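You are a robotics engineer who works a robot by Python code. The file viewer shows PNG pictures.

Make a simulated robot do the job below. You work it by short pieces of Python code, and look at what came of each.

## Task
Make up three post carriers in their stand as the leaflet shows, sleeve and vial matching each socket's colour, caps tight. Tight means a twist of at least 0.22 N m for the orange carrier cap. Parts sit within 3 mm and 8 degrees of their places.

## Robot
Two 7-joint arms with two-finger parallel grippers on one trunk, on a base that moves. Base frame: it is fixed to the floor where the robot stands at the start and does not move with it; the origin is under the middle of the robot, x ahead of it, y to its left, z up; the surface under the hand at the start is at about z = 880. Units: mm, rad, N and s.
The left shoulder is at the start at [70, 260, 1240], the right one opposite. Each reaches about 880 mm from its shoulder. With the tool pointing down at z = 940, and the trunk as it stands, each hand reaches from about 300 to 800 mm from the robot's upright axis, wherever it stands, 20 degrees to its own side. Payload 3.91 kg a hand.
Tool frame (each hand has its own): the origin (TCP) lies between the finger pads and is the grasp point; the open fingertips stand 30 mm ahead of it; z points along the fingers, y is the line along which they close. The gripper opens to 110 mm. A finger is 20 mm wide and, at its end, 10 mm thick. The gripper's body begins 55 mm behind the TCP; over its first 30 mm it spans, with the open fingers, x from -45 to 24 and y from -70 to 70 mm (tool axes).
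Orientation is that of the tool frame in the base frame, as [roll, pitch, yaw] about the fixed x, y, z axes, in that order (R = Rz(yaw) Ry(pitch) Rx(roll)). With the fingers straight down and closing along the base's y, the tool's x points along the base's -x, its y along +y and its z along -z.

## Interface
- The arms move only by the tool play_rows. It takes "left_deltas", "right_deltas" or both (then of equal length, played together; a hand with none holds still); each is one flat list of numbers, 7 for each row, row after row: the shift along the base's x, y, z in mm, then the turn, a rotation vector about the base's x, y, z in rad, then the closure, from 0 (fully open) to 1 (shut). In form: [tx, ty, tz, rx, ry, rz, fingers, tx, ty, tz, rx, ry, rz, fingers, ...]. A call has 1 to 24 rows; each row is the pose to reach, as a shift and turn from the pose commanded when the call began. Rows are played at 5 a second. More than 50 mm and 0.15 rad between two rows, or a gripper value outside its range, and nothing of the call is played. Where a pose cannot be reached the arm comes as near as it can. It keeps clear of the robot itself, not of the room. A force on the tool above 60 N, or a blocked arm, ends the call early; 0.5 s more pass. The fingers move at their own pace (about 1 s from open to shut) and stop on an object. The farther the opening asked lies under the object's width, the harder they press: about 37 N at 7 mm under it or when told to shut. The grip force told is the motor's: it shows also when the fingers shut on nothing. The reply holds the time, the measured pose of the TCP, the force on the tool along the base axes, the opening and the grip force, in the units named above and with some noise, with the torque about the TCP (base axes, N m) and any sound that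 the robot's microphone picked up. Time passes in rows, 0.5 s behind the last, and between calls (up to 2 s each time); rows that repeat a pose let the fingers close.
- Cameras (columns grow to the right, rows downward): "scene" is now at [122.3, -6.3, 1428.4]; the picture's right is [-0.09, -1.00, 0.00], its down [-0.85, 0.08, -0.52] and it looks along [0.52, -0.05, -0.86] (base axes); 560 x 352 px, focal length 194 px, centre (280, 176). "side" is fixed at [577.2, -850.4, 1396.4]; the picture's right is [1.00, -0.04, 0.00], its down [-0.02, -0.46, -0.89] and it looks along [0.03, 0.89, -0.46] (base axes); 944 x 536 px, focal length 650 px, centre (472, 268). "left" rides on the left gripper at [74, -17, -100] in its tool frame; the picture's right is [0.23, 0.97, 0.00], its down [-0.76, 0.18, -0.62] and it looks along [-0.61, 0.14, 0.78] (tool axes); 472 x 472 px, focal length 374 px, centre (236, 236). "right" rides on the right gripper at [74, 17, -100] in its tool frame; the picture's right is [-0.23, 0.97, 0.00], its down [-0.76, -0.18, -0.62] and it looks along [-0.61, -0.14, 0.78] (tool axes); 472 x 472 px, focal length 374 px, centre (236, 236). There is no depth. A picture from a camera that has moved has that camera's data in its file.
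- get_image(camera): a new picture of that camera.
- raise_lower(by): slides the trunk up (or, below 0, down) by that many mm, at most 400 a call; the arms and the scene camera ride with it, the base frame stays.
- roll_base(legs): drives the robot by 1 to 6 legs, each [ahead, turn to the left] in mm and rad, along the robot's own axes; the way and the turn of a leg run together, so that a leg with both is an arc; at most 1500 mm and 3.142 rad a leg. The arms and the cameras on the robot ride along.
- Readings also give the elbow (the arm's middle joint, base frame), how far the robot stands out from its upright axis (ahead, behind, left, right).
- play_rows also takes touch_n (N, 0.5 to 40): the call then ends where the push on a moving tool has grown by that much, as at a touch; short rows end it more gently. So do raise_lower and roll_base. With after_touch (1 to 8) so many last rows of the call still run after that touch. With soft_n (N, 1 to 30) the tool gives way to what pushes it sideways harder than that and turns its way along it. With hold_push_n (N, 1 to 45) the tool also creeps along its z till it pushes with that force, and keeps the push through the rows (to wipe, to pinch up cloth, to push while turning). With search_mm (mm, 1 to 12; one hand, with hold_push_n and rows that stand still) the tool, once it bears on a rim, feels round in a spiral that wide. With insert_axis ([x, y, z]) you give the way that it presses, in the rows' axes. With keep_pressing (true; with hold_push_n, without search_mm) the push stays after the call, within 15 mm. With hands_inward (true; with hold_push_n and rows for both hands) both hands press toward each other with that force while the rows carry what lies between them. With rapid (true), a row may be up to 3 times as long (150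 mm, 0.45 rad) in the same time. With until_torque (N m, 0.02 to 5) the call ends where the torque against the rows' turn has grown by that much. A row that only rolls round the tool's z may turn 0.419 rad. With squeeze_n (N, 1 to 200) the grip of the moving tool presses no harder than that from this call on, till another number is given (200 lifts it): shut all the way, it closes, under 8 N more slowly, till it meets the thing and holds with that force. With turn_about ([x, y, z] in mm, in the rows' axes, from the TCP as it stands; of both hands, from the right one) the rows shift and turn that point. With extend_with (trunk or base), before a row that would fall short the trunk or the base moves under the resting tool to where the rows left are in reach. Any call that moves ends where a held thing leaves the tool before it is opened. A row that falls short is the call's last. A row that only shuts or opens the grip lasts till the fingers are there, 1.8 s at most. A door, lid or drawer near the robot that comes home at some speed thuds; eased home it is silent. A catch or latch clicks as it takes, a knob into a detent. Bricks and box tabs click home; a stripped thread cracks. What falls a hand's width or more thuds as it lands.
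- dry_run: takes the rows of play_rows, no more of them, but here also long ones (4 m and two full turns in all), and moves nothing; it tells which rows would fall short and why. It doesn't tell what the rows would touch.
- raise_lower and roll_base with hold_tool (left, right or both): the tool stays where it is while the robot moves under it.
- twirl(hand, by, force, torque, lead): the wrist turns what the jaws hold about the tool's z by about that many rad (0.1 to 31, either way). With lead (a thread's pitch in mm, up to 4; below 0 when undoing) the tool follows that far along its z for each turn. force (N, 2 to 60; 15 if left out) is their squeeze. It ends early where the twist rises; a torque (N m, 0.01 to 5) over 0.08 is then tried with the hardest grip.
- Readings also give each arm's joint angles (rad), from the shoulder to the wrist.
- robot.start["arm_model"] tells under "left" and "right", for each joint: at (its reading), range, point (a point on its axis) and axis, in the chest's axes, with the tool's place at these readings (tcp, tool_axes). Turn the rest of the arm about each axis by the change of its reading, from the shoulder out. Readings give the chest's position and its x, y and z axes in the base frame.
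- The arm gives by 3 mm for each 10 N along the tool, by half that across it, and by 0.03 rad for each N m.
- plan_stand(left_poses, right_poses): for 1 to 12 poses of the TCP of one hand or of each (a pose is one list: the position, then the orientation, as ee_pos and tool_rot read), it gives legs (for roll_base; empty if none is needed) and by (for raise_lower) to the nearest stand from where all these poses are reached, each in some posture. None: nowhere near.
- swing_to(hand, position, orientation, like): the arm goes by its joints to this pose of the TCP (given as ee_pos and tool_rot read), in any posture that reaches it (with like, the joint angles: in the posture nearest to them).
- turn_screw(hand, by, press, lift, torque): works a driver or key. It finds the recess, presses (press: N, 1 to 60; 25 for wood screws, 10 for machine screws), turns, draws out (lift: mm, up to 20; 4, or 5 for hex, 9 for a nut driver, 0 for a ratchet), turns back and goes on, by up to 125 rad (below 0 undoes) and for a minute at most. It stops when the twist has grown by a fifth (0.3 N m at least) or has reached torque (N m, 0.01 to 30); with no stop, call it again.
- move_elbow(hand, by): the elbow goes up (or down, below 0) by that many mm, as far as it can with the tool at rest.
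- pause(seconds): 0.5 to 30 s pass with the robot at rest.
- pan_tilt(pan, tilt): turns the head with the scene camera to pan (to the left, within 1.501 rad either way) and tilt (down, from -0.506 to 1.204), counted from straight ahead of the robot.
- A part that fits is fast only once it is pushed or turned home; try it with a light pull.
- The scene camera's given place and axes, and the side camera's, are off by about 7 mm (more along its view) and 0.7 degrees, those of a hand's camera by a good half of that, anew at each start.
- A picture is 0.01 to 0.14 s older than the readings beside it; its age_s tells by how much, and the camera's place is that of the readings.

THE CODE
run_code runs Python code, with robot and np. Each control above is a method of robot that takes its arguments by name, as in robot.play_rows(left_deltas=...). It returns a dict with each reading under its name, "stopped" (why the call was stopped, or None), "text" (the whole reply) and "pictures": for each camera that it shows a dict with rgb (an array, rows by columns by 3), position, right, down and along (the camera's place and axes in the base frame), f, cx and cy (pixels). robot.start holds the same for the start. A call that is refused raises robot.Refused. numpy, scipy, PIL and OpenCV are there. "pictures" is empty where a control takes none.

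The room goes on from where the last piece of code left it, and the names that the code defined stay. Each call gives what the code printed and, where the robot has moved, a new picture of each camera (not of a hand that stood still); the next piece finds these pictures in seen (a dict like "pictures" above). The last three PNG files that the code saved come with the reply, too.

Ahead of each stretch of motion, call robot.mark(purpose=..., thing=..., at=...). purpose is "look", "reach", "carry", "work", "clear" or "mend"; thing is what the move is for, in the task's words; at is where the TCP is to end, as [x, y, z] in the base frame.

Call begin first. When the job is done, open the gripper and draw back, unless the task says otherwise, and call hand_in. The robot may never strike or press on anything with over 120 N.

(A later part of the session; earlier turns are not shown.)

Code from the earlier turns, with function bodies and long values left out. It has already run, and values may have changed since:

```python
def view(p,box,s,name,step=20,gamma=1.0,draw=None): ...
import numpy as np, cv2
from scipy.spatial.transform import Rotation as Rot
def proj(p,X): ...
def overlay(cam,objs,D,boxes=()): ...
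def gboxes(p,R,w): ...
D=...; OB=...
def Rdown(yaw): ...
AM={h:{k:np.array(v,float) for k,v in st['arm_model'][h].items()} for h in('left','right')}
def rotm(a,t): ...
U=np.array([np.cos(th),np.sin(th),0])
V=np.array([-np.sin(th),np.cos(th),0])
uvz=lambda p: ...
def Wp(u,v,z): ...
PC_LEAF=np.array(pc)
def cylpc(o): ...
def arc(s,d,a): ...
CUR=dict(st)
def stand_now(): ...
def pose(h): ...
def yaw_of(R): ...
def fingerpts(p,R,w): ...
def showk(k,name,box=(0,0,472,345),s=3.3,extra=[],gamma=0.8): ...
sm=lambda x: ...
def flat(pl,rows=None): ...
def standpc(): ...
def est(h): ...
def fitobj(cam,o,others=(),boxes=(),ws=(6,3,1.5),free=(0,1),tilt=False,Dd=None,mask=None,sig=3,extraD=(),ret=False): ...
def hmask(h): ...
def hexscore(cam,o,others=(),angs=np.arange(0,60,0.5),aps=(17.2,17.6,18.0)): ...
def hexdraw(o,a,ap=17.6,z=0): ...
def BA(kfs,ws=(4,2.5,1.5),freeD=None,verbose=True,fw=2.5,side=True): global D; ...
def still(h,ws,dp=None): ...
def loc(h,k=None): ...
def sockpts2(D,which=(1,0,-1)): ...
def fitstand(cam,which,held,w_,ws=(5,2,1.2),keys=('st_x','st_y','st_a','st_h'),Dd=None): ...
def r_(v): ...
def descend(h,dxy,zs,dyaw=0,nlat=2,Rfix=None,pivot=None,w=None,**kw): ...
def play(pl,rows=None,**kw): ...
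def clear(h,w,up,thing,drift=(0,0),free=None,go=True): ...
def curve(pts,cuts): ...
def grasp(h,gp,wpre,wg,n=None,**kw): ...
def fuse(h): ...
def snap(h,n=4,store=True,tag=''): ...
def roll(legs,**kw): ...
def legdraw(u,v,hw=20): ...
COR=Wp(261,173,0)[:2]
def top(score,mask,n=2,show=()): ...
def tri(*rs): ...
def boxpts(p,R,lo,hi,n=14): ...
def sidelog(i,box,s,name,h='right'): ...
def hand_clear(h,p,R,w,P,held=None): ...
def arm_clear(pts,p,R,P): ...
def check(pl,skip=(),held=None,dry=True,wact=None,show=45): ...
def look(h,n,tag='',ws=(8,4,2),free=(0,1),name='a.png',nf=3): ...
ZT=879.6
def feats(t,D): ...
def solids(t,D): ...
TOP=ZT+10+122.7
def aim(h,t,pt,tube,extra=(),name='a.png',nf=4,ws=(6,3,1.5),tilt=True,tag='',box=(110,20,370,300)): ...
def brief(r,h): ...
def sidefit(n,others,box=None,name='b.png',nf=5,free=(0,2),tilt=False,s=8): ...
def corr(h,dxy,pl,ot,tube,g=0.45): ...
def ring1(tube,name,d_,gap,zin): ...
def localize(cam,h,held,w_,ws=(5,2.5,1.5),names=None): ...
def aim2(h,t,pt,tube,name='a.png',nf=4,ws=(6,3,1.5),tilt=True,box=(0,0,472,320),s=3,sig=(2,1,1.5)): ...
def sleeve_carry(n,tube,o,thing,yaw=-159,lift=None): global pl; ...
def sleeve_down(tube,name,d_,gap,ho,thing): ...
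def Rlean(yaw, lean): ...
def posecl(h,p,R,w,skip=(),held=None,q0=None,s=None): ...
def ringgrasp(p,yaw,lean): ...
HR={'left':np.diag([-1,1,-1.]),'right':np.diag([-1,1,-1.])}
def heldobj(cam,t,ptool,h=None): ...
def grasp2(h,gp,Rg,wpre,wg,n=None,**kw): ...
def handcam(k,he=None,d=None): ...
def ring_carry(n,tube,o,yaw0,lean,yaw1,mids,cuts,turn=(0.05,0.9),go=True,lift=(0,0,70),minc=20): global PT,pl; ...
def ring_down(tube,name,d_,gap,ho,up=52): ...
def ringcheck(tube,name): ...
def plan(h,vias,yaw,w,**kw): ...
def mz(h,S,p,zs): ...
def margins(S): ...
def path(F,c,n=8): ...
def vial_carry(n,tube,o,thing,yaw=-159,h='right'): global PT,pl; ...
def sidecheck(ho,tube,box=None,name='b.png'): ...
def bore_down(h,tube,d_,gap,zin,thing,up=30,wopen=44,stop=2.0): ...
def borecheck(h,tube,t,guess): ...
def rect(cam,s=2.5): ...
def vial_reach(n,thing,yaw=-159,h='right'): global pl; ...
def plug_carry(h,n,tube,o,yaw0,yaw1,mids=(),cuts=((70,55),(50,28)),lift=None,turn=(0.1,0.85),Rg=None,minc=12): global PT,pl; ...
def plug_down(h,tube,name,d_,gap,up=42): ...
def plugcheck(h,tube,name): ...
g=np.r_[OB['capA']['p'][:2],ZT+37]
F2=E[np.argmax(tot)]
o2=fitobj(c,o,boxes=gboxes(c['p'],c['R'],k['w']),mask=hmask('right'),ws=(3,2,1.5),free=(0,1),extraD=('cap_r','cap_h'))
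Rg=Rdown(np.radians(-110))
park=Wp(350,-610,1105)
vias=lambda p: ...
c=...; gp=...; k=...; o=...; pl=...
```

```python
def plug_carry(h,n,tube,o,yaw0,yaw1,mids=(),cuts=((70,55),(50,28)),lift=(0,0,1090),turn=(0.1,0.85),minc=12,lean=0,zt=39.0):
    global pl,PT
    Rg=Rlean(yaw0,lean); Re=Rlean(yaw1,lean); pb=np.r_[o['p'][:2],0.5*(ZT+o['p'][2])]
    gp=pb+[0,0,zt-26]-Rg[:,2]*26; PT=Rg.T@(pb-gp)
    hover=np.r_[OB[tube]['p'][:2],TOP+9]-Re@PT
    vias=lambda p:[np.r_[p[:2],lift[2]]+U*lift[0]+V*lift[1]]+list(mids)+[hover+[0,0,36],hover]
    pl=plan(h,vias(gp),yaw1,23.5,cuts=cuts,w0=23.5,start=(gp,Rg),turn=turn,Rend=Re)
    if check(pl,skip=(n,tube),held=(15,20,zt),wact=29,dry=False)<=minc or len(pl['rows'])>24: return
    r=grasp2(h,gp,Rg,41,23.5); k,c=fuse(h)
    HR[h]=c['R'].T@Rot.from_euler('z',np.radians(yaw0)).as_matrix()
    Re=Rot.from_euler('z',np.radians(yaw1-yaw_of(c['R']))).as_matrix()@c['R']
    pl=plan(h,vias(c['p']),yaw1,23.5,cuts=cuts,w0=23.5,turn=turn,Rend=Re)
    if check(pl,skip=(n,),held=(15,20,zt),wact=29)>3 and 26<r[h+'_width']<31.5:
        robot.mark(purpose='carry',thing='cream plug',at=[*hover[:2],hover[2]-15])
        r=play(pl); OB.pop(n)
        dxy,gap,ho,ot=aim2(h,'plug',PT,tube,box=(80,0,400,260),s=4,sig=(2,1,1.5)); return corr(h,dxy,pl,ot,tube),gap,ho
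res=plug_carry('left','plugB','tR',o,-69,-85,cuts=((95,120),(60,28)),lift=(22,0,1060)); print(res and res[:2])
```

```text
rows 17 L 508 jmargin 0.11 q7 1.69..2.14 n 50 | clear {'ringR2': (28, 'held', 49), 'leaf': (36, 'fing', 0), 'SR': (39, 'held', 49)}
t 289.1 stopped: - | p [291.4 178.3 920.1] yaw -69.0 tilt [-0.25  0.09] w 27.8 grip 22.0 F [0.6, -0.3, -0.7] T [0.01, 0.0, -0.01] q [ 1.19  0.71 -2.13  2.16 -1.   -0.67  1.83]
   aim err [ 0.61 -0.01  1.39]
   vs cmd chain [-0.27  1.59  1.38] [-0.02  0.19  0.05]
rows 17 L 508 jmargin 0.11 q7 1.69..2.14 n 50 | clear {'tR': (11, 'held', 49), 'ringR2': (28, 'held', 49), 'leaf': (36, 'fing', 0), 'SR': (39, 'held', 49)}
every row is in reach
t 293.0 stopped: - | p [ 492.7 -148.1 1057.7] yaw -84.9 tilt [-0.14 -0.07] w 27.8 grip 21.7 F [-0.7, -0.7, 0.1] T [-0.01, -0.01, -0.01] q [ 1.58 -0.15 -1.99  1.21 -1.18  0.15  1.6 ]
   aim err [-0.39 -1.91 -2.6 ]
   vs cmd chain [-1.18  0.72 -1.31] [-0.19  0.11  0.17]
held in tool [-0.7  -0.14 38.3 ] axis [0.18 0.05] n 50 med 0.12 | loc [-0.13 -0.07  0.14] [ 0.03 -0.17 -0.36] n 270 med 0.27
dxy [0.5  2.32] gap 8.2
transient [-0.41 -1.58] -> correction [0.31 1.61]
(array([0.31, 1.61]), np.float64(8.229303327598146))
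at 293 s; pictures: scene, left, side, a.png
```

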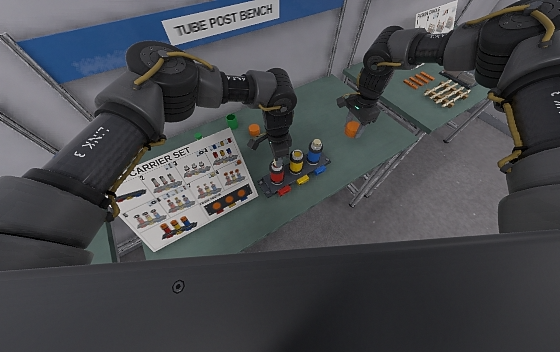

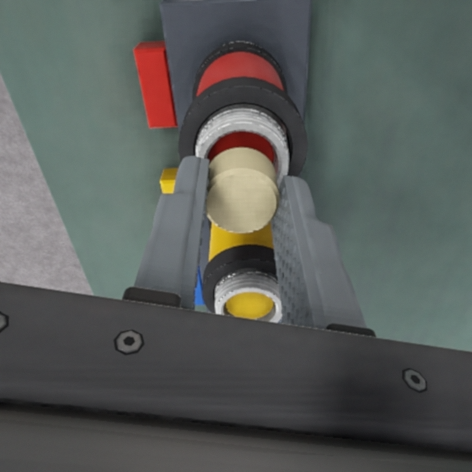

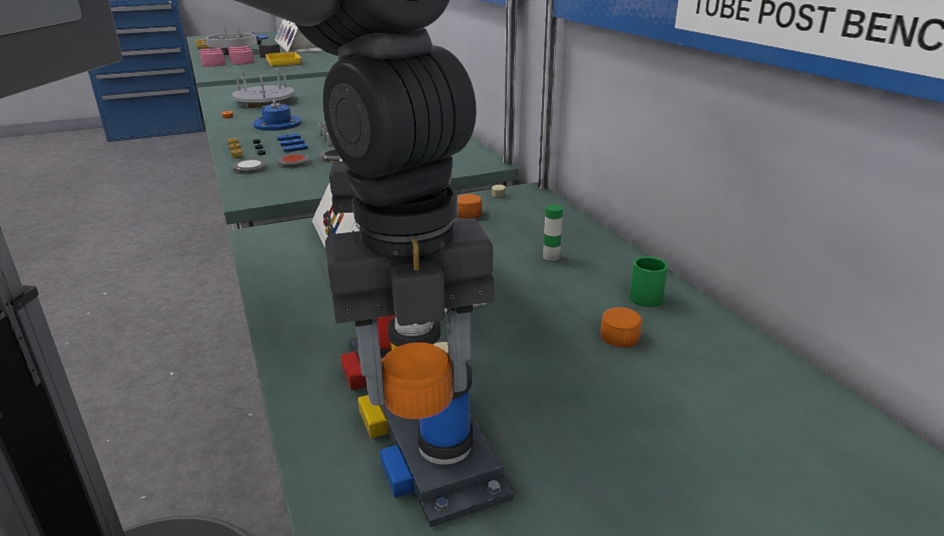

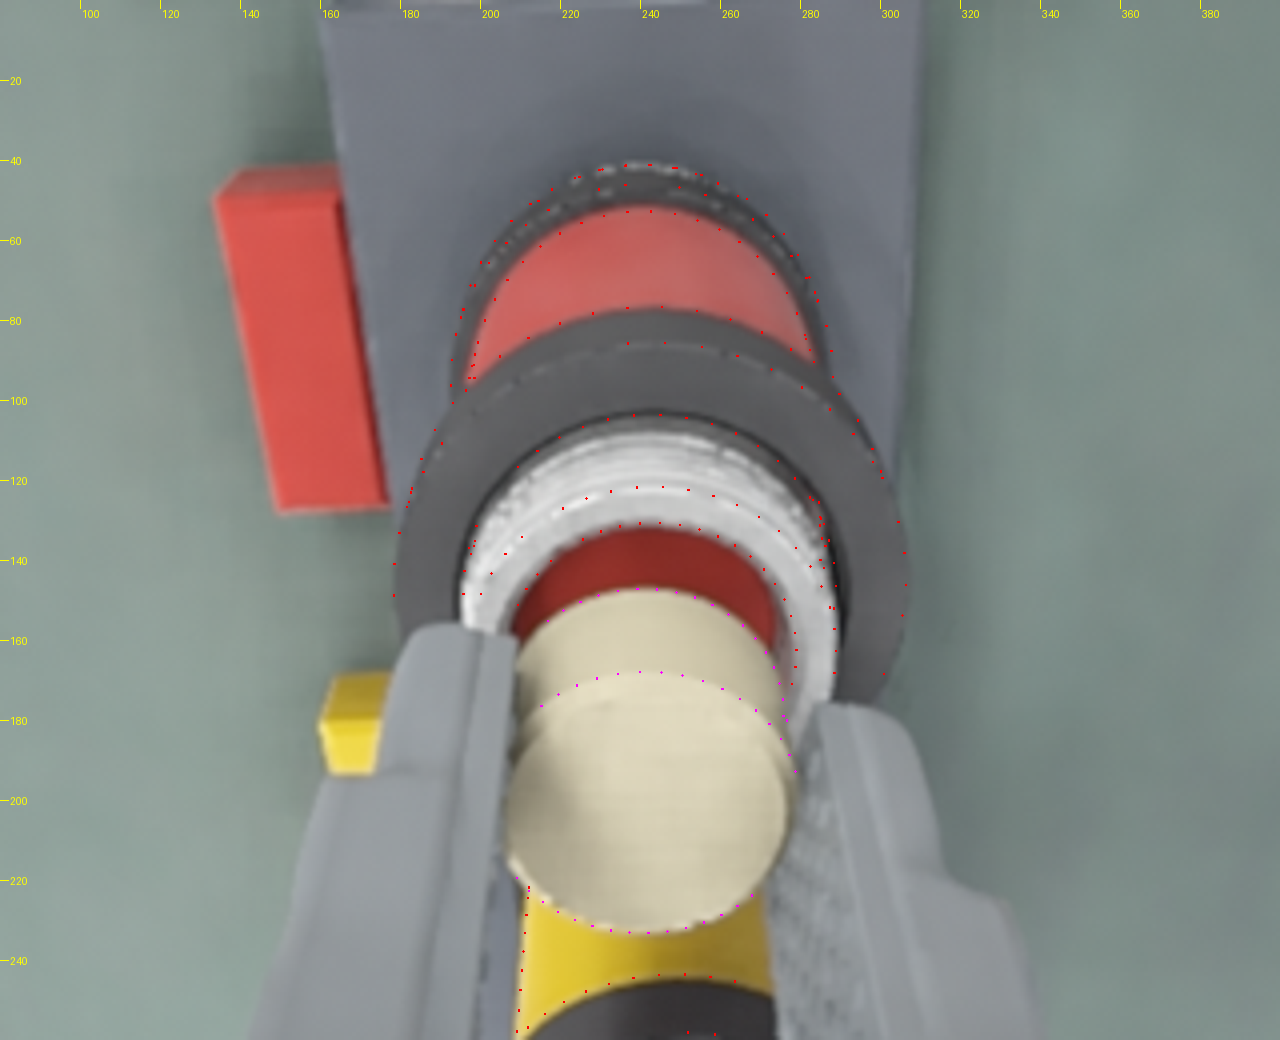

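```python
def plug_down(h,tube,name,d_,gap,up=42):
    tot=gap+5.5
    zs=[gap*0.2,gap*0.5,gap-1.5,gap+1,gap+3,tot-0.5,tot+1,tot+2.3,tot+3.5]
    z_before=est(h)[0][2]; r=descend(h,d_,zs,touch_n=3)
    k,c=fuse(h); went=z_before-c['p'][2]; print('went down %.1f of %.1f; tips over rim %.1f'%(went,tot,c['p'][2]-30-TOP))
    if went<tot-3.5: return False
    clear(h,44,up,'cream plug'); OB[name]=dict(t='plug',p=OB[tube]['p']+[0,0,117.8],dz=127.8); return True
def plugcheck(h,tube,name):
    k=snap(h,4,tag='over '+name); c=loc(h); bx=gboxes(c['p'],c['R'],k['w'])
    v,n,med,P=localize(c,h,[OB[name]],k['w']); Rv=Rot.from_rotvec(v[3:]).as_matrix()
    back=lambda p:(p-c['position']-v[:3])@Rv+c['position']
    ot=dict(OB[tube],p=back(OB[tube]['p']))
    o=fitobj(c,dict(OB[name],p=back(OB[name]['p'])),others=[ot],boxes=bx,ws=(4,2,1.5),free=(0,1,2),sig=(0.5,0.5,3)); print('loc',v[:3],med,'plug rel',o['p']-ot['p'],o['rms'],o['n'])
    q=proj(c,ot['p']+[0,0,122.7]).astype(int).ravel()
    view(c,(q[0]-70,q[1]-65,q[0]+70,q[1]+65),6,'a.png',gamma=0.8,draw=overlay(c,[o,ot],D,bx)[:1])
if plug_down('left','tR','PR',np.array([0.35,1.8]),res[1],up=50):
    plugcheck('left','tR','PR')
```

```text
t 295.0 stopped: stopped in row 8 (left hand): the force on the tool changed by as much as was asked; the comman | p [ 493.8 -147.4 1047.6] yaw -84.9 tilt [-0.14 -0.07] w 27.8 grip 21.5 F [-0.9, -1.0, 0.0] T [-0.01, -0.03, 0.01] q [ 1.56 -0.15 -2.    1.19 -1.17  0.14  1.59]
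   aim err [ 0.57 -1.58  6.36]
went down 11.4 of 13.7; tips over rim 4.8
t 297.3 stopped: - | p [ 492.7 -146.4 1096.4] yaw -84.9 tilt [-0.2  -0.08] w 43.9 grip 0.1 F [0.0, 0.8, 0.7] T [-0.02, 0.03, -0.01] q [ 1.64 -0.12 -1.93  1.27 -1.24  0.18  1.62]
   aim err [-0.9 -0.3 -0.7]
   vs cmd chain [-1.1  1.  -1.2] [-0.01  0.06 -0.  ]
loc [ 0.59 -0.01 -0.16] 0.2784238824406698 plug rel [  0.64  -0.27 119.45] 0.19687598549305874 72
at 297 s; pictures: scene, left, side, a.png
```

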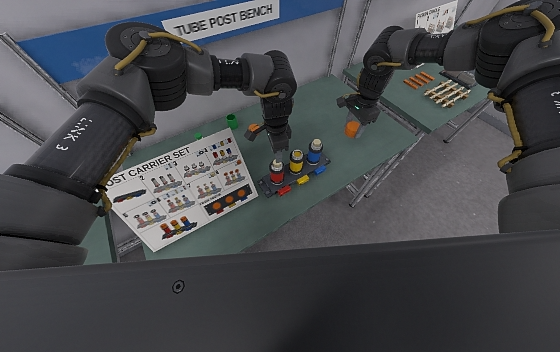

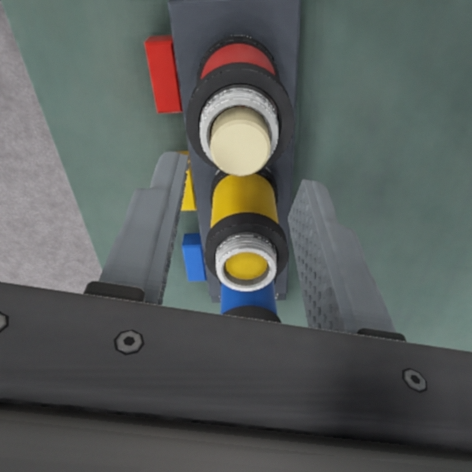

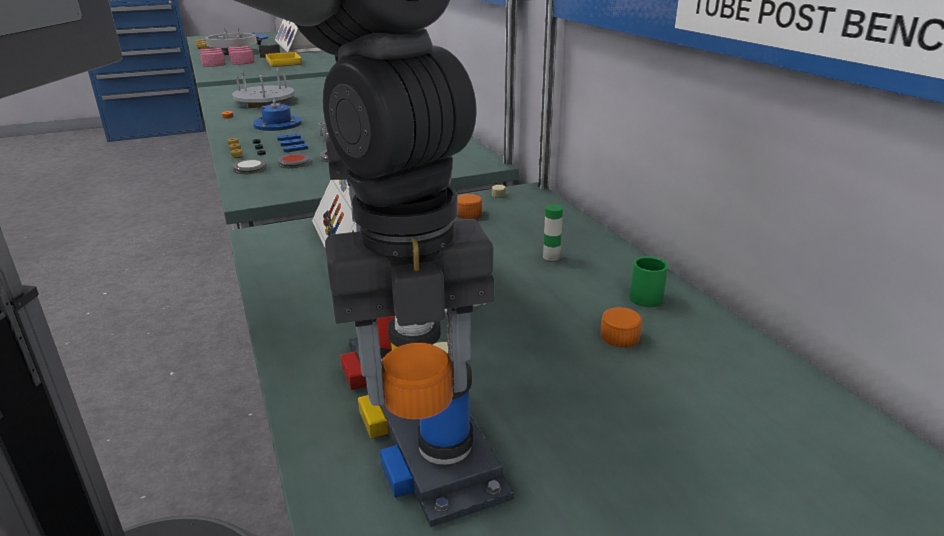

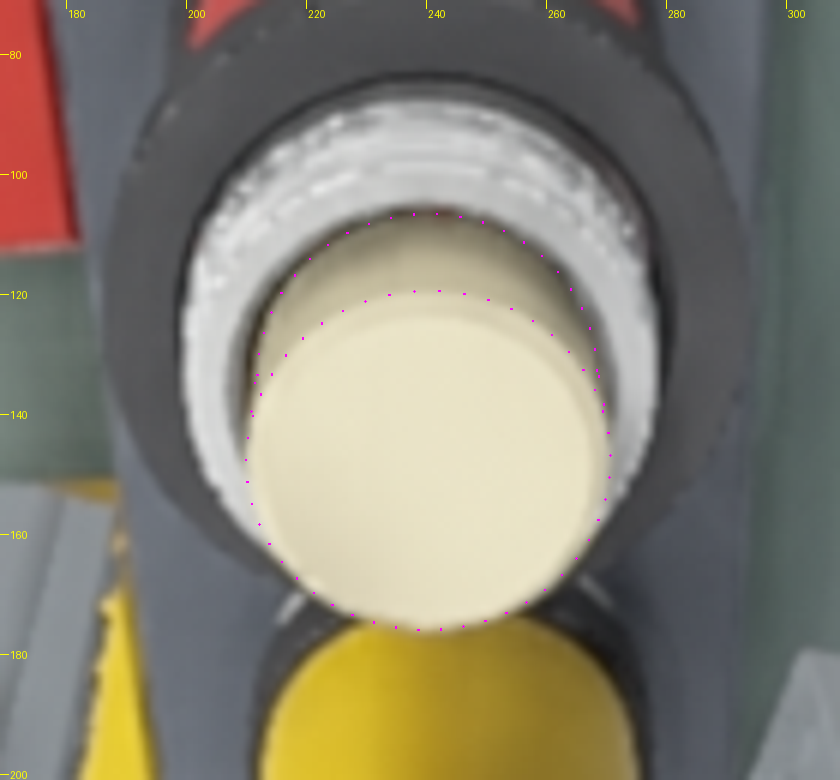

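```python
N=np.array(stand_now()); d_,a_=142,np.radians(-23)
clouds={n:cylpc(o_) for n,o_ in OB.items()}; clouds['leaf']=PC_LEAF
okk=True
for h in AM:
    p,R=pose(h); best=(1e9,)
    for f in np.linspace(0,1,14):
        s=arc(N,d_*f,a_*f); Rz=rotm([0,0,1],s[2]-N[2]); pp=Rz@(p-np.r_[N[:2],0])+np.r_[s[:2],0]
        for n,P in clouds.items():
            c=hand_clear(h,pp,Rz@R,CUR[h+'_width'],P,(27,5,36.5) if h=='right' else None); k=min(c,key=c.get)
            if c[k]<best[0]: best=(c[k],n,k,f)
    print(h,best,np.round(uvz(pp))); okk&=best[0]>25
print(min(np.hypot(*(arc(N,d_*f,a_*f)[:2]-COR)) for f in np.linspace(0,1,10)))
if okk:
    robot.mark(purpose='reach',thing='cream plug',at=np.r_[OB['plugC']['p'][:2],ZT+39].tolist())
    r=roll([(d_,a_)])
    for n,t in(('PR','tR'),('PB','tB')): sidefit(n,[t,'ring'+t[1]+'2'],(360,250,480,400),s=6)
```

```text
left (np.float64(41.95484324762549), 'PB', 'fing', np.float64(0.6923076923076923)) [ 373. -561. 1096.]
right (np.float64(94.90148245840255), 'PB', 'held', np.float64(0.0)) [ 200. -813. 1106.]
357.816598257677
299.6 None stand [  97.8 -100.9] -30.4 1417.5 L [548.8, -389.9, 1097.5] R [477.1, -685.6, 1107.1] {'left': np.float64(-107.97920515205553), 'right': np.float64(-100.87452849243331)}
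side fit PR d [0. 0. 0.] z 1007.2 n 0 med 9.00 
side fit PB d [0.74 0.   0.91] z 1008.1 n 35 med 0.25
at 300 s; pictures: scene, right, left, side, b.png
```

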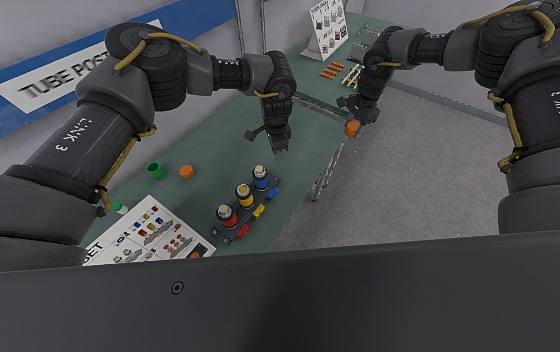

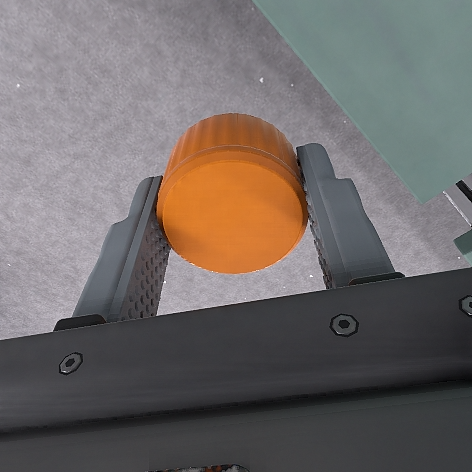

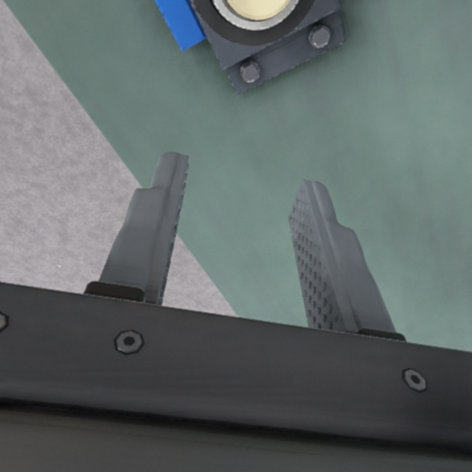

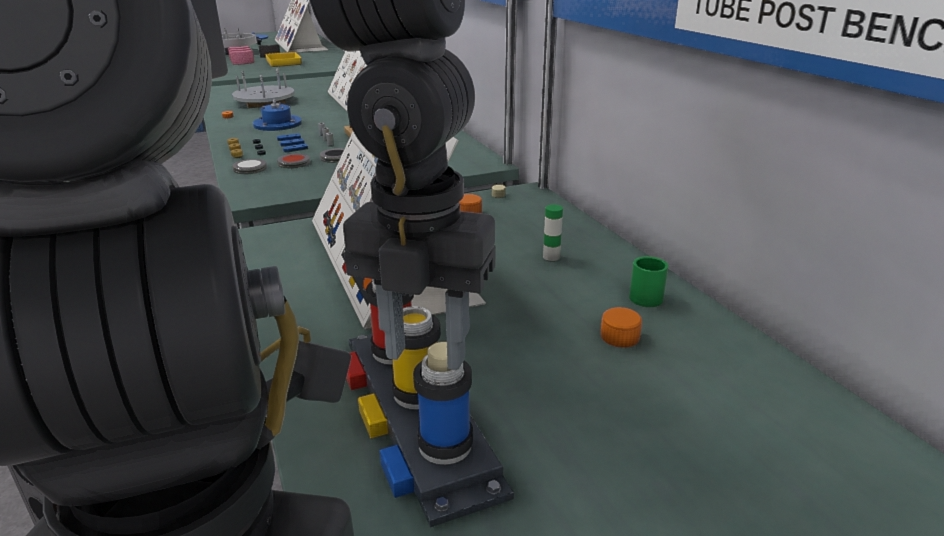

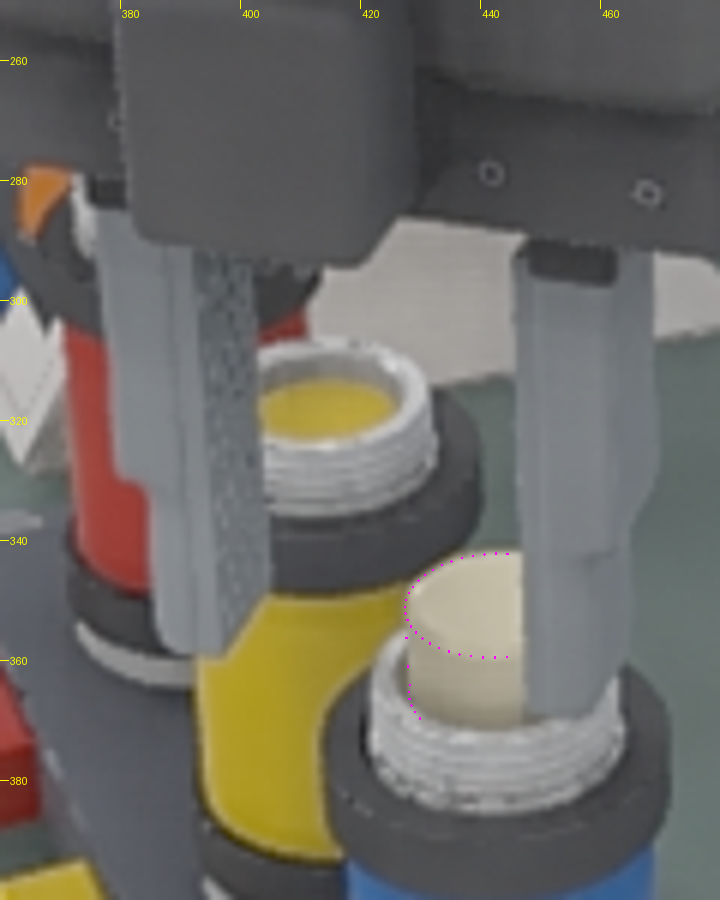

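```python
fuse('left')
g=np.r_[OB['plugC']['p'][:2]+[1.5,1],ZT+39]
for yw in(0,15):
    print(yw,posecl('left',g,Rdown(np.radians(yw)),42,skip=('plugC',),q0=np.array(CUR['left_joint angles']))[:4])
pl=plan('left',[Wp(690,-270,1115),g+[0,0,135]-U*15,g+[0,0,34]],5,50,cuts=((200,200),(110,70)),turn=(0.1,0.85),vmax=48,acc=17)
print(check(pl))
```

```text
0 (array([ 0.96,  1.43, -2.13,  1.04, -0.45,  0.41,  1.99]), np.float64(1.1647066375055728e-07), np.float64(0.4370083301796819), {'wall': (32, 'w2')})
15 (array([ 0.96,  1.43, -2.12,  1.04, -0.45,  0.4 ,  2.25]), np.float64(1.1812792302579464e-07), np.float64(0.44633818396345504), {'wall': (32, 'w2')})
rows 24 L 969 jmargin 0.16 q7 1.64..2.05 n 96 | clear {'plugC': (28, 'fing', 95), 'wall': (33, 'w2', 95)}
every row is in reach
27.710017960852852
at 300 s; pictures: scene, side
```

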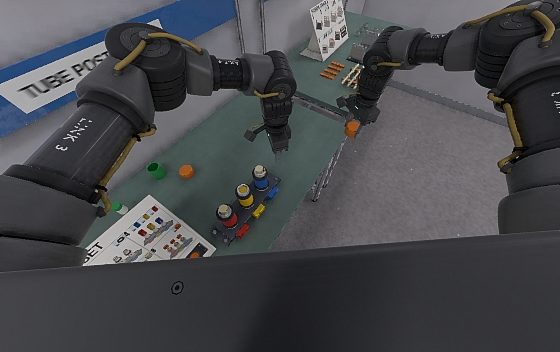

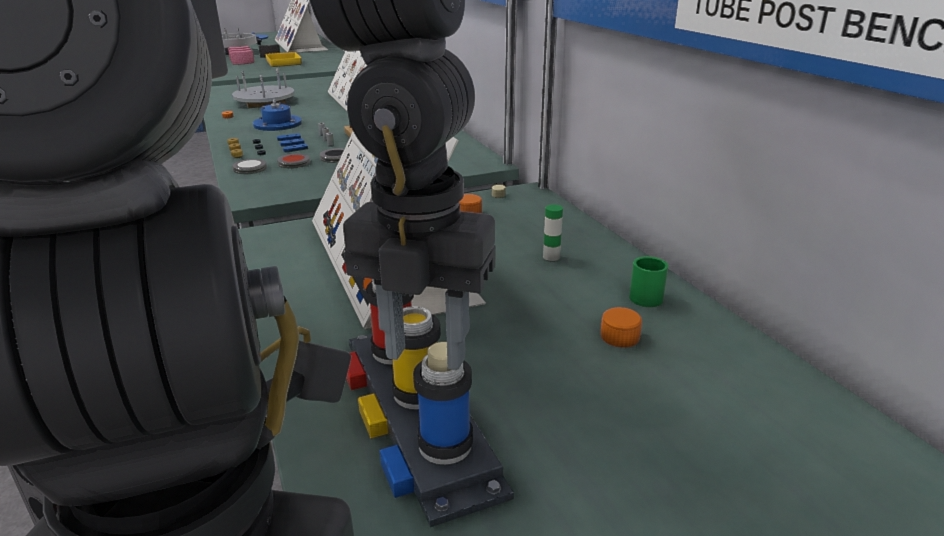

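```python
robot.mark(purpose='reach',thing='cream plug',at=g.tolist())
r=play(pl)
k,c,o=look('left','plugC',free=(0,1,2))
o_=sidefit('PR',['tR','ringR2','tY','ringY2'],(360,250,480,400),s=6)
```

```text
t 305.5 stopped: - | p [673.  465.9 951. ] yaw 5.0 tilt [ 0.01 -0.09] w 49.1 grip 0.1 F [0.0, -0.7, -0.3] T [0.01, 0.0, 0.01] q [ 1.42  1.51 -2.47  1.14 -0.56  0.36  2.02]
   aim err [-1.51 -2.46 -1.6 ]
plugC [673.77 467.72 879.03] n 75 med 0.14 vs map [ 0.76  0.36 -0.41] in tool [ 0.06  1.44 72.16]
side fit PR d [ 0.16  0.   -0.12] z 1007.1 n 55 med 0.15
at 305 s; pictures: scene, left, side, a.png, b.png
```

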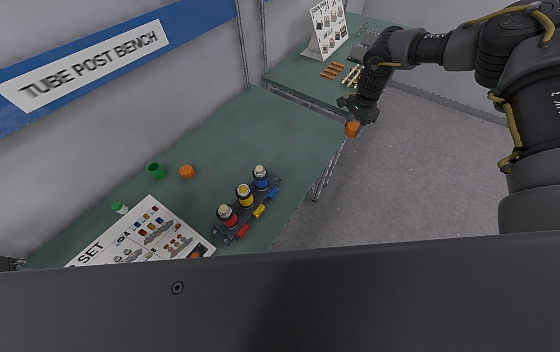

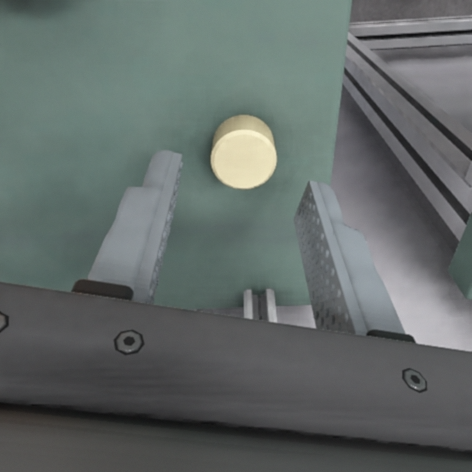

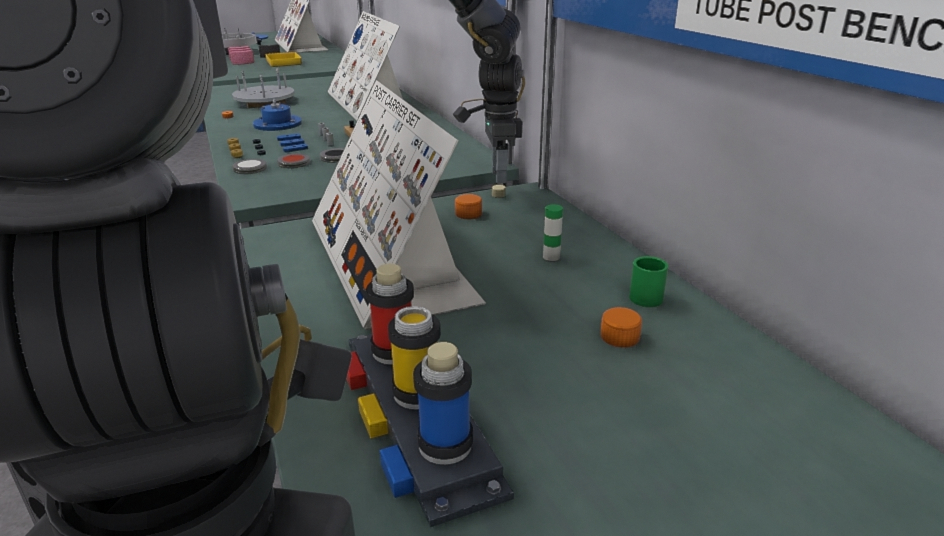

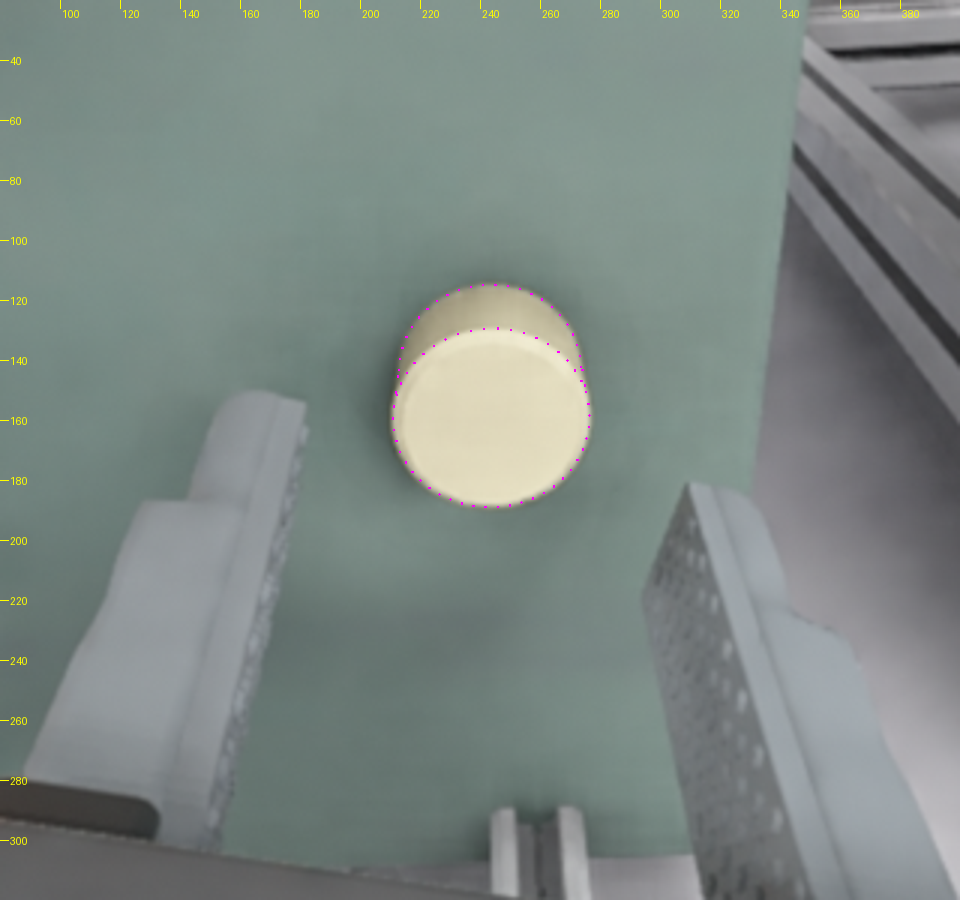

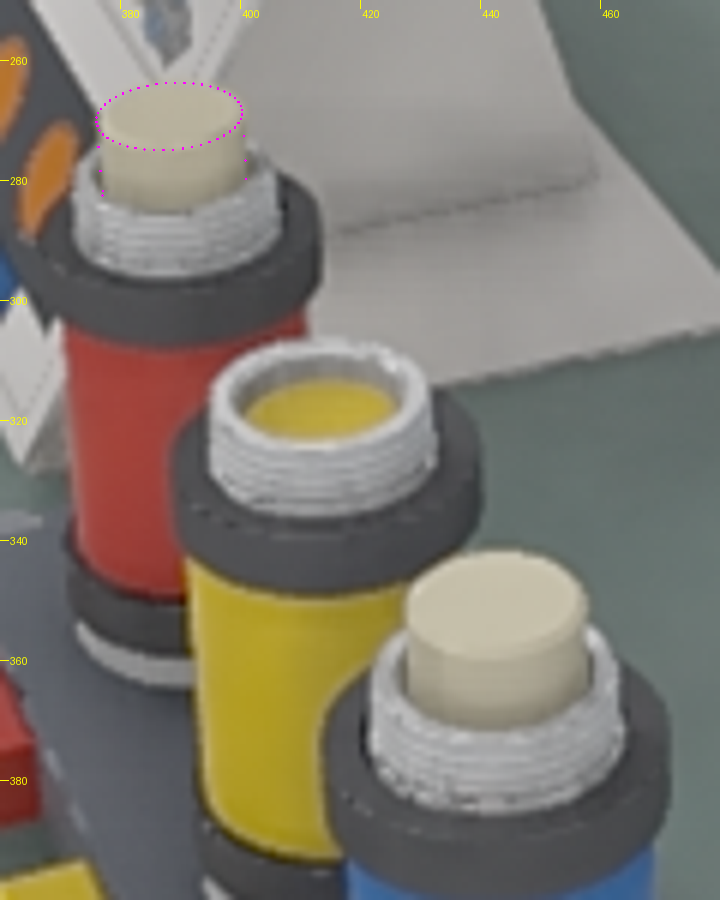

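```python
res=plug_carry('left','plugC','tY',o,5,-95,mids=[Wp(690,-290,1110)],cuts=((85,100),(180,160),(55,28)),lift=(-15,0,1050),minc=22); print(res and res[:2])
if res: sidecheck(res[2],'tY')
```

```text
rows 22 L 904 jmargin 0.08 q7 1.80..2.16 n 90 | clear {'ringY2': (28, 'held', 89), 'wall': (33, 'w2', 0), 'SY': (39, 'held', 89)}
t 307.7 stopped: - | p [674.2 466.8 917. ] yaw 5.0 tilt [-0.1  -0.21] w 28.2 grip 21.4 F [0.6, 0.2, 0.6] T [-0.01, -0.01, 0.01] q [ 1.18  1.42 -2.43  1.06 -0.36  0.42  2.15]
   aim err [ 0.43 -0.92 -1.31]
   vs cmd chain [ 1.27 -0.39 -1.13] [-0.21  0.04 -0.1 ]
rows 22 L 903 jmargin 0.08 q7 1.79..2.16 n 90 | clear {'tY': (11, 'held', 89), 'ringY2': (28, 'held', 89), 'wall': (33, 'w2', 0), 'SY': (39, 'held', 89)}
every row is in reach
t 313.2 stopped: - | p [ 526.4 -234.6 1062.4] yaw -94.8 tilt [-0.03 -0.06] w 28.2 grip 21.7 F [-0.3, 0.4, -0.6] T [0.0, 0.0, -0.06] q [ 1.61  0.23 -1.95  1.94 -1.21 -0.1   2.12]
   aim err [0.06 0.74 2.1 ]
   vs cmd chain [1.15 1.34 2.45] [-0.11  0.03  0.01]
held in tool [ 0.61  0.09 38.26] axis [-0.17  0.14] n 51 med 0.09 | loc [-0.81 -1.02 -0.71] [-0.04 -0.    0.51] n 271 med 0.21
dxy [ 0.01 -0.82] gap 11.5
transient [-0.17  0.28] -> correction [-0.07 -0.7 ]
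(array([-0.07, -0.7 ]), np.float64(11.469896461075805))
side: held [ 527.18 -233.54 1022.58] n 55 [-0.4  -1.06] tube [ 527.11 -235.34  889.67] n 82 | dx -0.07 gap 10.2
at 313 s; pictures: scene, left, side, a.png, b.png
```

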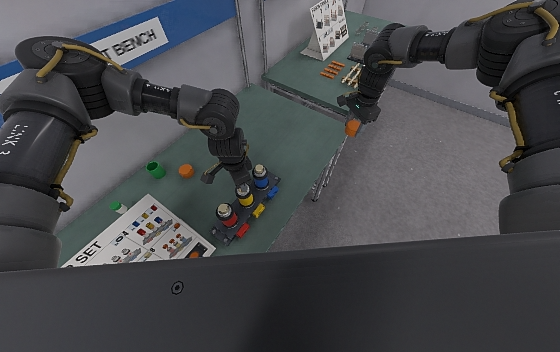

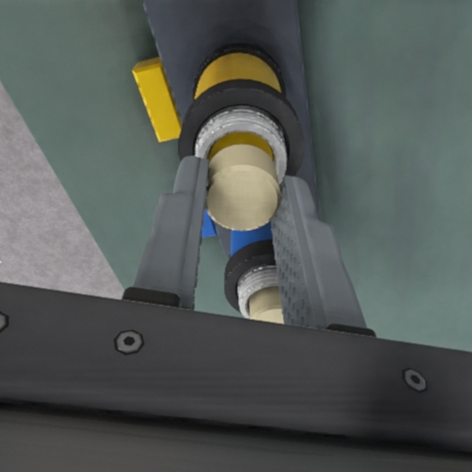

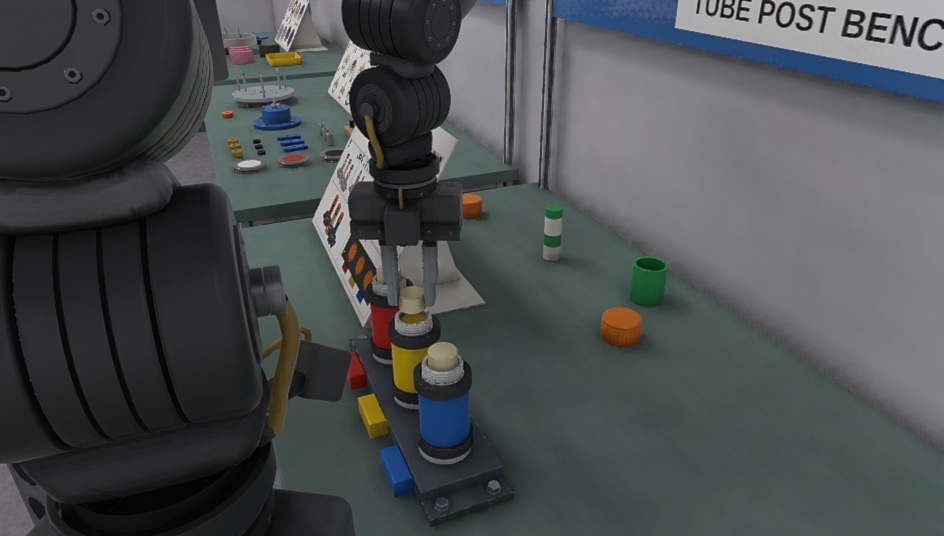

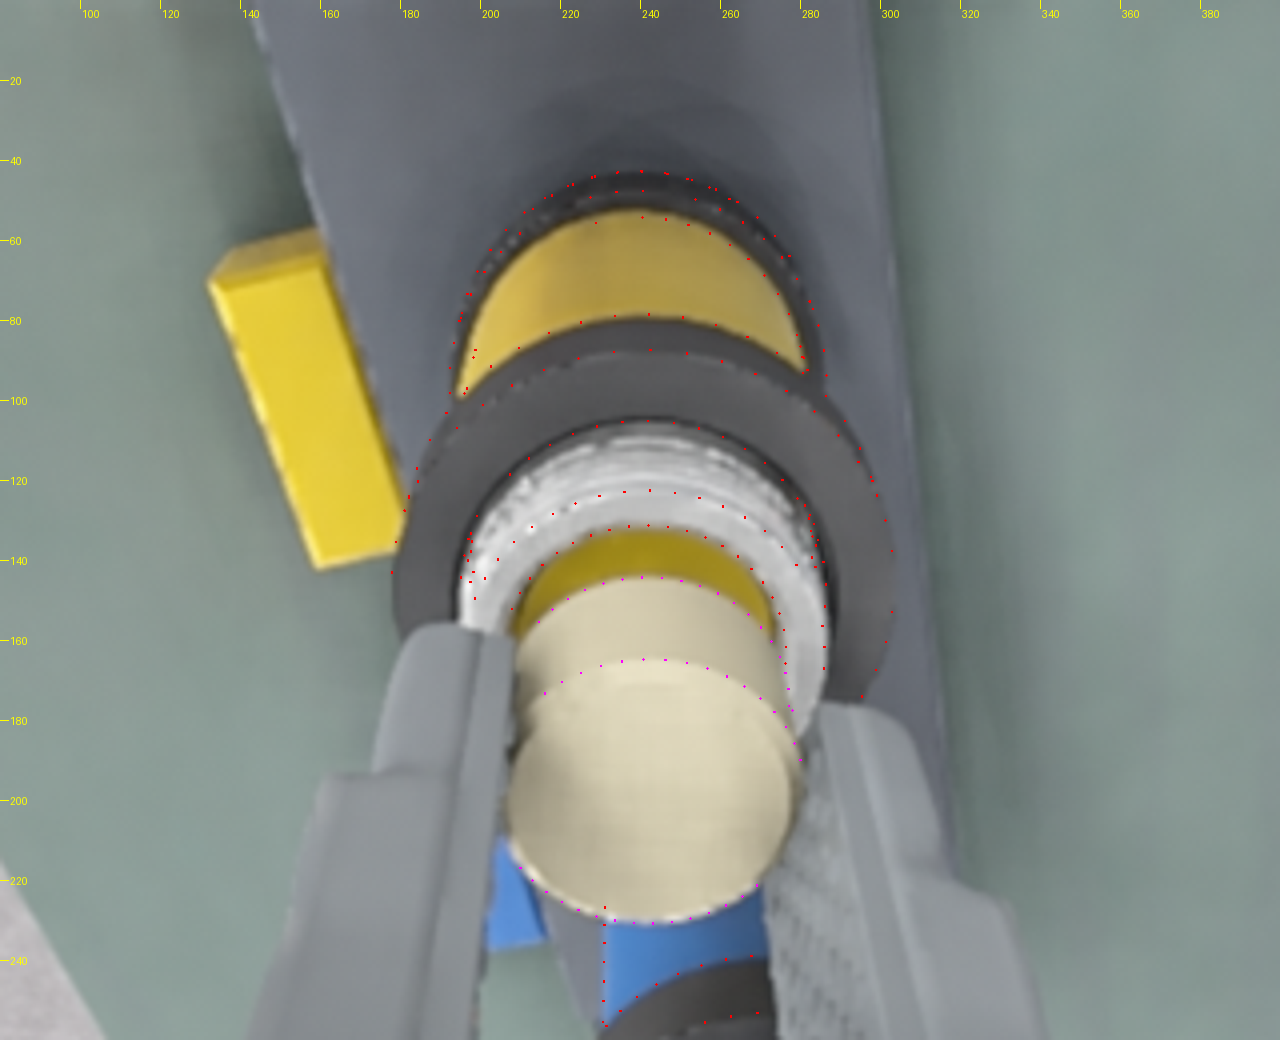

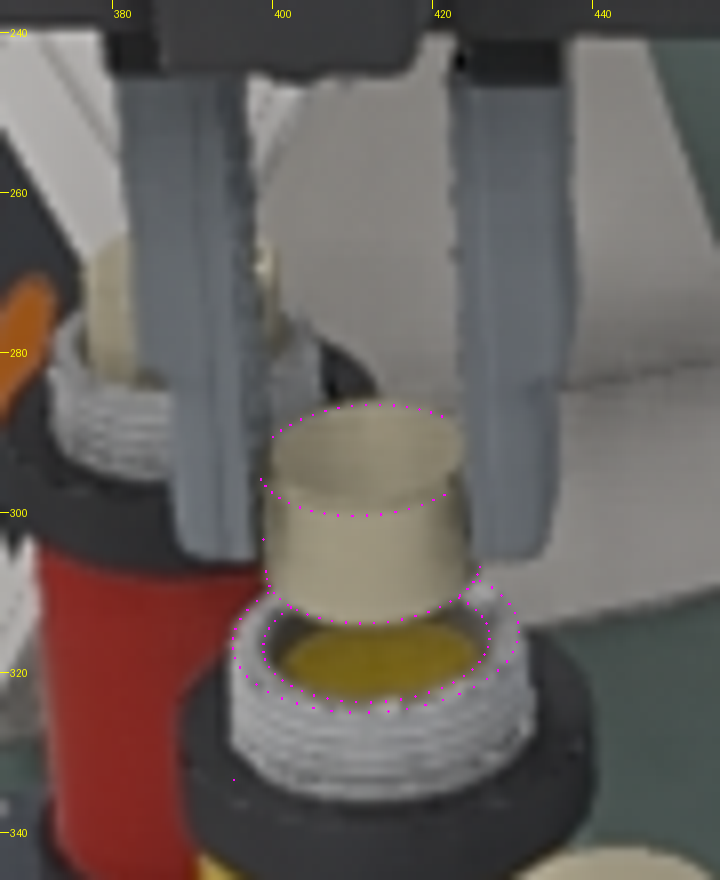

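```python
if plug_down('left','tY','PY',np.array([-0.05,-0.6]),res[1]-0.4,up=44):
    plugcheck('left','tY','PY')
    g=np.r_[OB['capC']['p'][:2]+[1,0.5],ZT+36.5]
    for yw in(-40,-20,0,21):
        print(yw,posecl('left',g,Rdown(np.radians(yw)),66,skip=('capC',),q0=np.array(CUR['left_joint angles']))[:4])
    for t in('tR','tY'):
        for yw in(-50,-60,-70):
            print(t,yw,posecl('left',np.r_[OB[t]['p'][:2],1075],Rdown(np.radians(yw)),54,skip=(t,),q0=np.array(CUR['left_joint angles']))[:4])
```

```text
t 315.1 stopped: stopped in row 7 (left hand): the force on the tool changed by as much as was asked; the comman | p [ 527.2 -236.1 1046.4] yaw -94.8 tilt [-0.09  0.06] w 28.2 grip 21.5 F [0.6, -1.0, -0.8] T [0.01, 0.0, 0.01] q [ 1.57  0.23 -1.96  1.91 -1.2  -0.13  2.1 ]
   aim err [ 0.96 -1.42  3.96]
went down 15.9 of 16.6; tips over rim 4.4
t 317.0 stopped: - | p [ 528.2 -236.2 1091.2] yaw -94.8 tilt [-0.09  0.06] w 44.0 grip 0.0 F [0.0, 0.9, 0.0] T [0.01, 0.05, -0.01] q [ 1.65  0.24 -1.91  1.97 -1.25 -0.05  2.15]
   aim err [ 1.87 -0.49  0.55]
   vs cmd chain [ 1.  -0.1  0.8] [ 0. -0.  0.]
loc [-1.19 -1.32 -0.86] 0.27985056952506027 plug rel [ -0.48  -0.1  119.28] 0.33541467612445314 73
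-40 (array([ 1.09,  1.57, -2.14,  1.6 , -0.52, -0.02,  1.41]), np.float64(1.5694242380960902e-08), np.float64(0.4290382430657358), {})
-20 (array([ 1.09,  1.57, -2.14,  1.6 , -0.52, -0.02,  1.76]), np.float64(1.5583311411732586e-08), np.float64(0.43015946099930735), {})
0 (array([ 1.09,  1.57, -2.14,  1.6 , -0.52, -0.02,  2.11]), np.float64(1.5653477083271665e-08), np.float64(0.430413417022951), {})
21 (array([ 1.09,  1.57, -2.14,  1.6 , -0.52, -0.02,  2.48]), np.float64(1.929126785136043e-08), np.float64(0.43057208876216047), {})
tR -50 (array([ 1.44,  0.45, -1.71,  2.25, -1.47, -0.2 ,  3.  ]), np.float64(21.446422416411448), np.float64(0.0), {'PR': (24, 'fing')})
tR -60 (array([ 1.71,  0.33, -2.09,  2.3 , -1.12, -0.21,  2.94]), np.float64(7.092396105389932e-07), np.float64(0.0596138863857778), {'PR': (24, 'fing')})
tR -70 (array([ 1.71,  0.33, -2.1 ,  2.3 , -1.12, -0.21,  2.77]), np.float64(3.8956063180073033e-07), np.float64(0.21223322950083734), {'PR': (24, 'fing')})
tY -50 (array([ 1.66,  0.22, -1.98,  1.96, -1.18, -0.06,  2.93]), np.float64(3.376667240009736e-07), np.float64(0.07137648801912144), {'PY': (24, 'fing')})
tY -60 (array([ 1.68,  0.21, -2.01,  1.96, -1.14, -0.05,  2.76]), np.float64(1.6701953662421053e-07), np.float64(0.23822468806055452), {'PY': (24, 'fing')})
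tY -70 (array([ 1.69,  0.21, -2.03,  1.96, -1.12, -0.05,  2.59]), np.float64(9.606509198208037e-08), np.float64(0.3440209914298389), {'PY': (24, 'fing')})
at 317 s; pictures: scene, left, side, a.png
```

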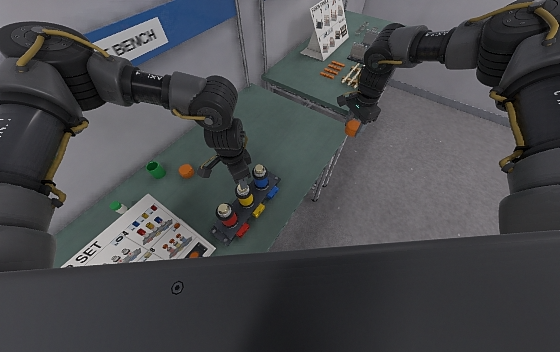

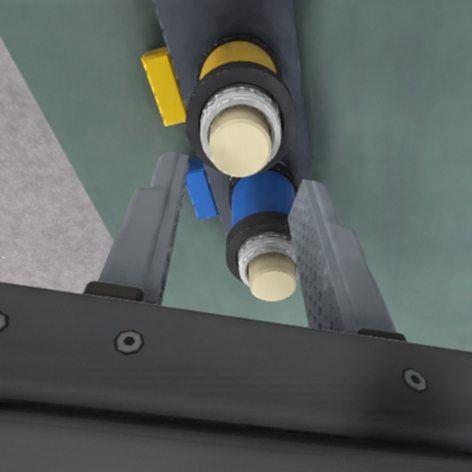

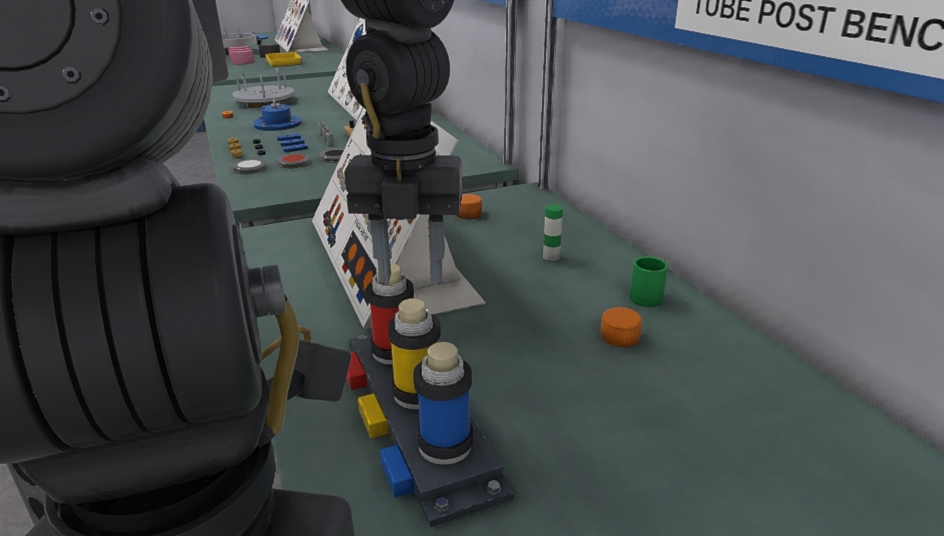

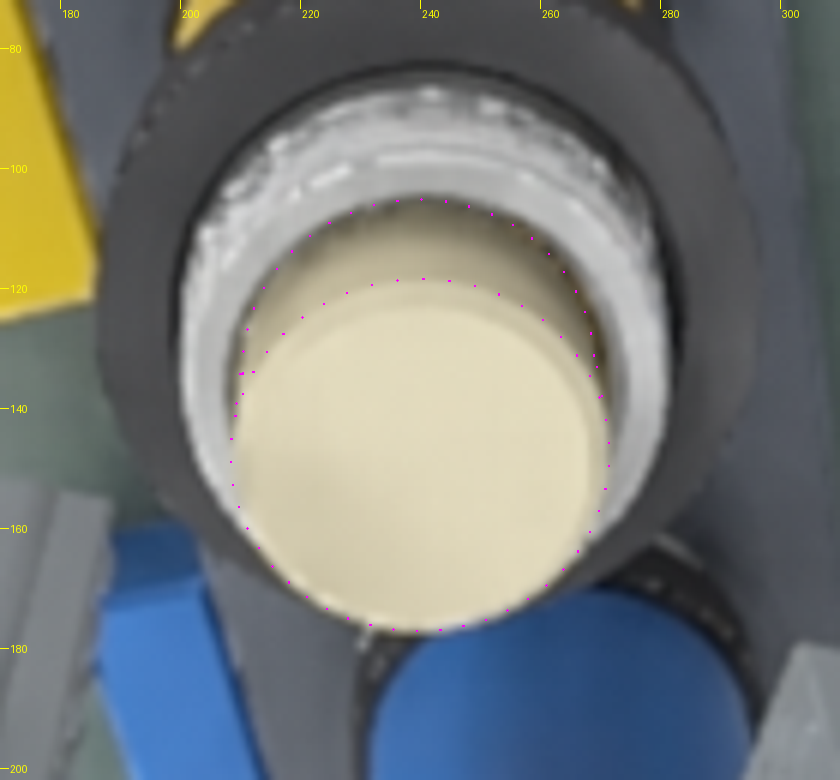

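```python
pl=plan('left',[Wp(720,-300,1105),g+[0,0,150]+U*8,g+[0,0,42]],-20,76,cuts=((190,170),(110,75)),turn=(0.1,0.9),wwin=(0.3,0.85),vmax=46)
if check(pl)>20 and len(pl['rows'])<=24:
    robot.mark(purpose='reach',thing='orange carrier cap',at=g.tolist())
    r=play(pl)
    k,c,oC=look('left','capC',free=(0,1,2))
    o_=sidefit('PY',['tY','ringY2','tB','PB'],(360,250,480,400),s=6)
```

```text
rows 22 L 792 jmargin 0.13 q7 1.70..2.16 n 79 | clear {'capC': (21, 'fing', 78), 'PY': (37, 'fing', 1)}
every row is in reach
t 322.0 stopped: - | p [606.  368.7 958.5] yaw -20.4 tilt [-0.29  0.21] w 76.0 grip 0.0 F [0.1, 1.0, 0.6] T [0.02, 0.02, -0.01] q [ 1.46  1.7  -2.27  1.68 -0.76 -0.06  1.69]
   aim err [-0.19 -0.    0.4 ]
   vs cmd chain [-0.35  0.98  0.76] [ 0.2   0.21 -0.3 ]
capC [605.93 368.37 879.09] n 76 med 0.32 vs map [ 0.74  0.17 -0.35] in tool [-0.87 -0.93 79.81]
side fit PY d [0.02 0.   0.51] z 1007.7 n 56 med 0.24
at 322 s; pictures: scene, left, side, a.png, b.png
```

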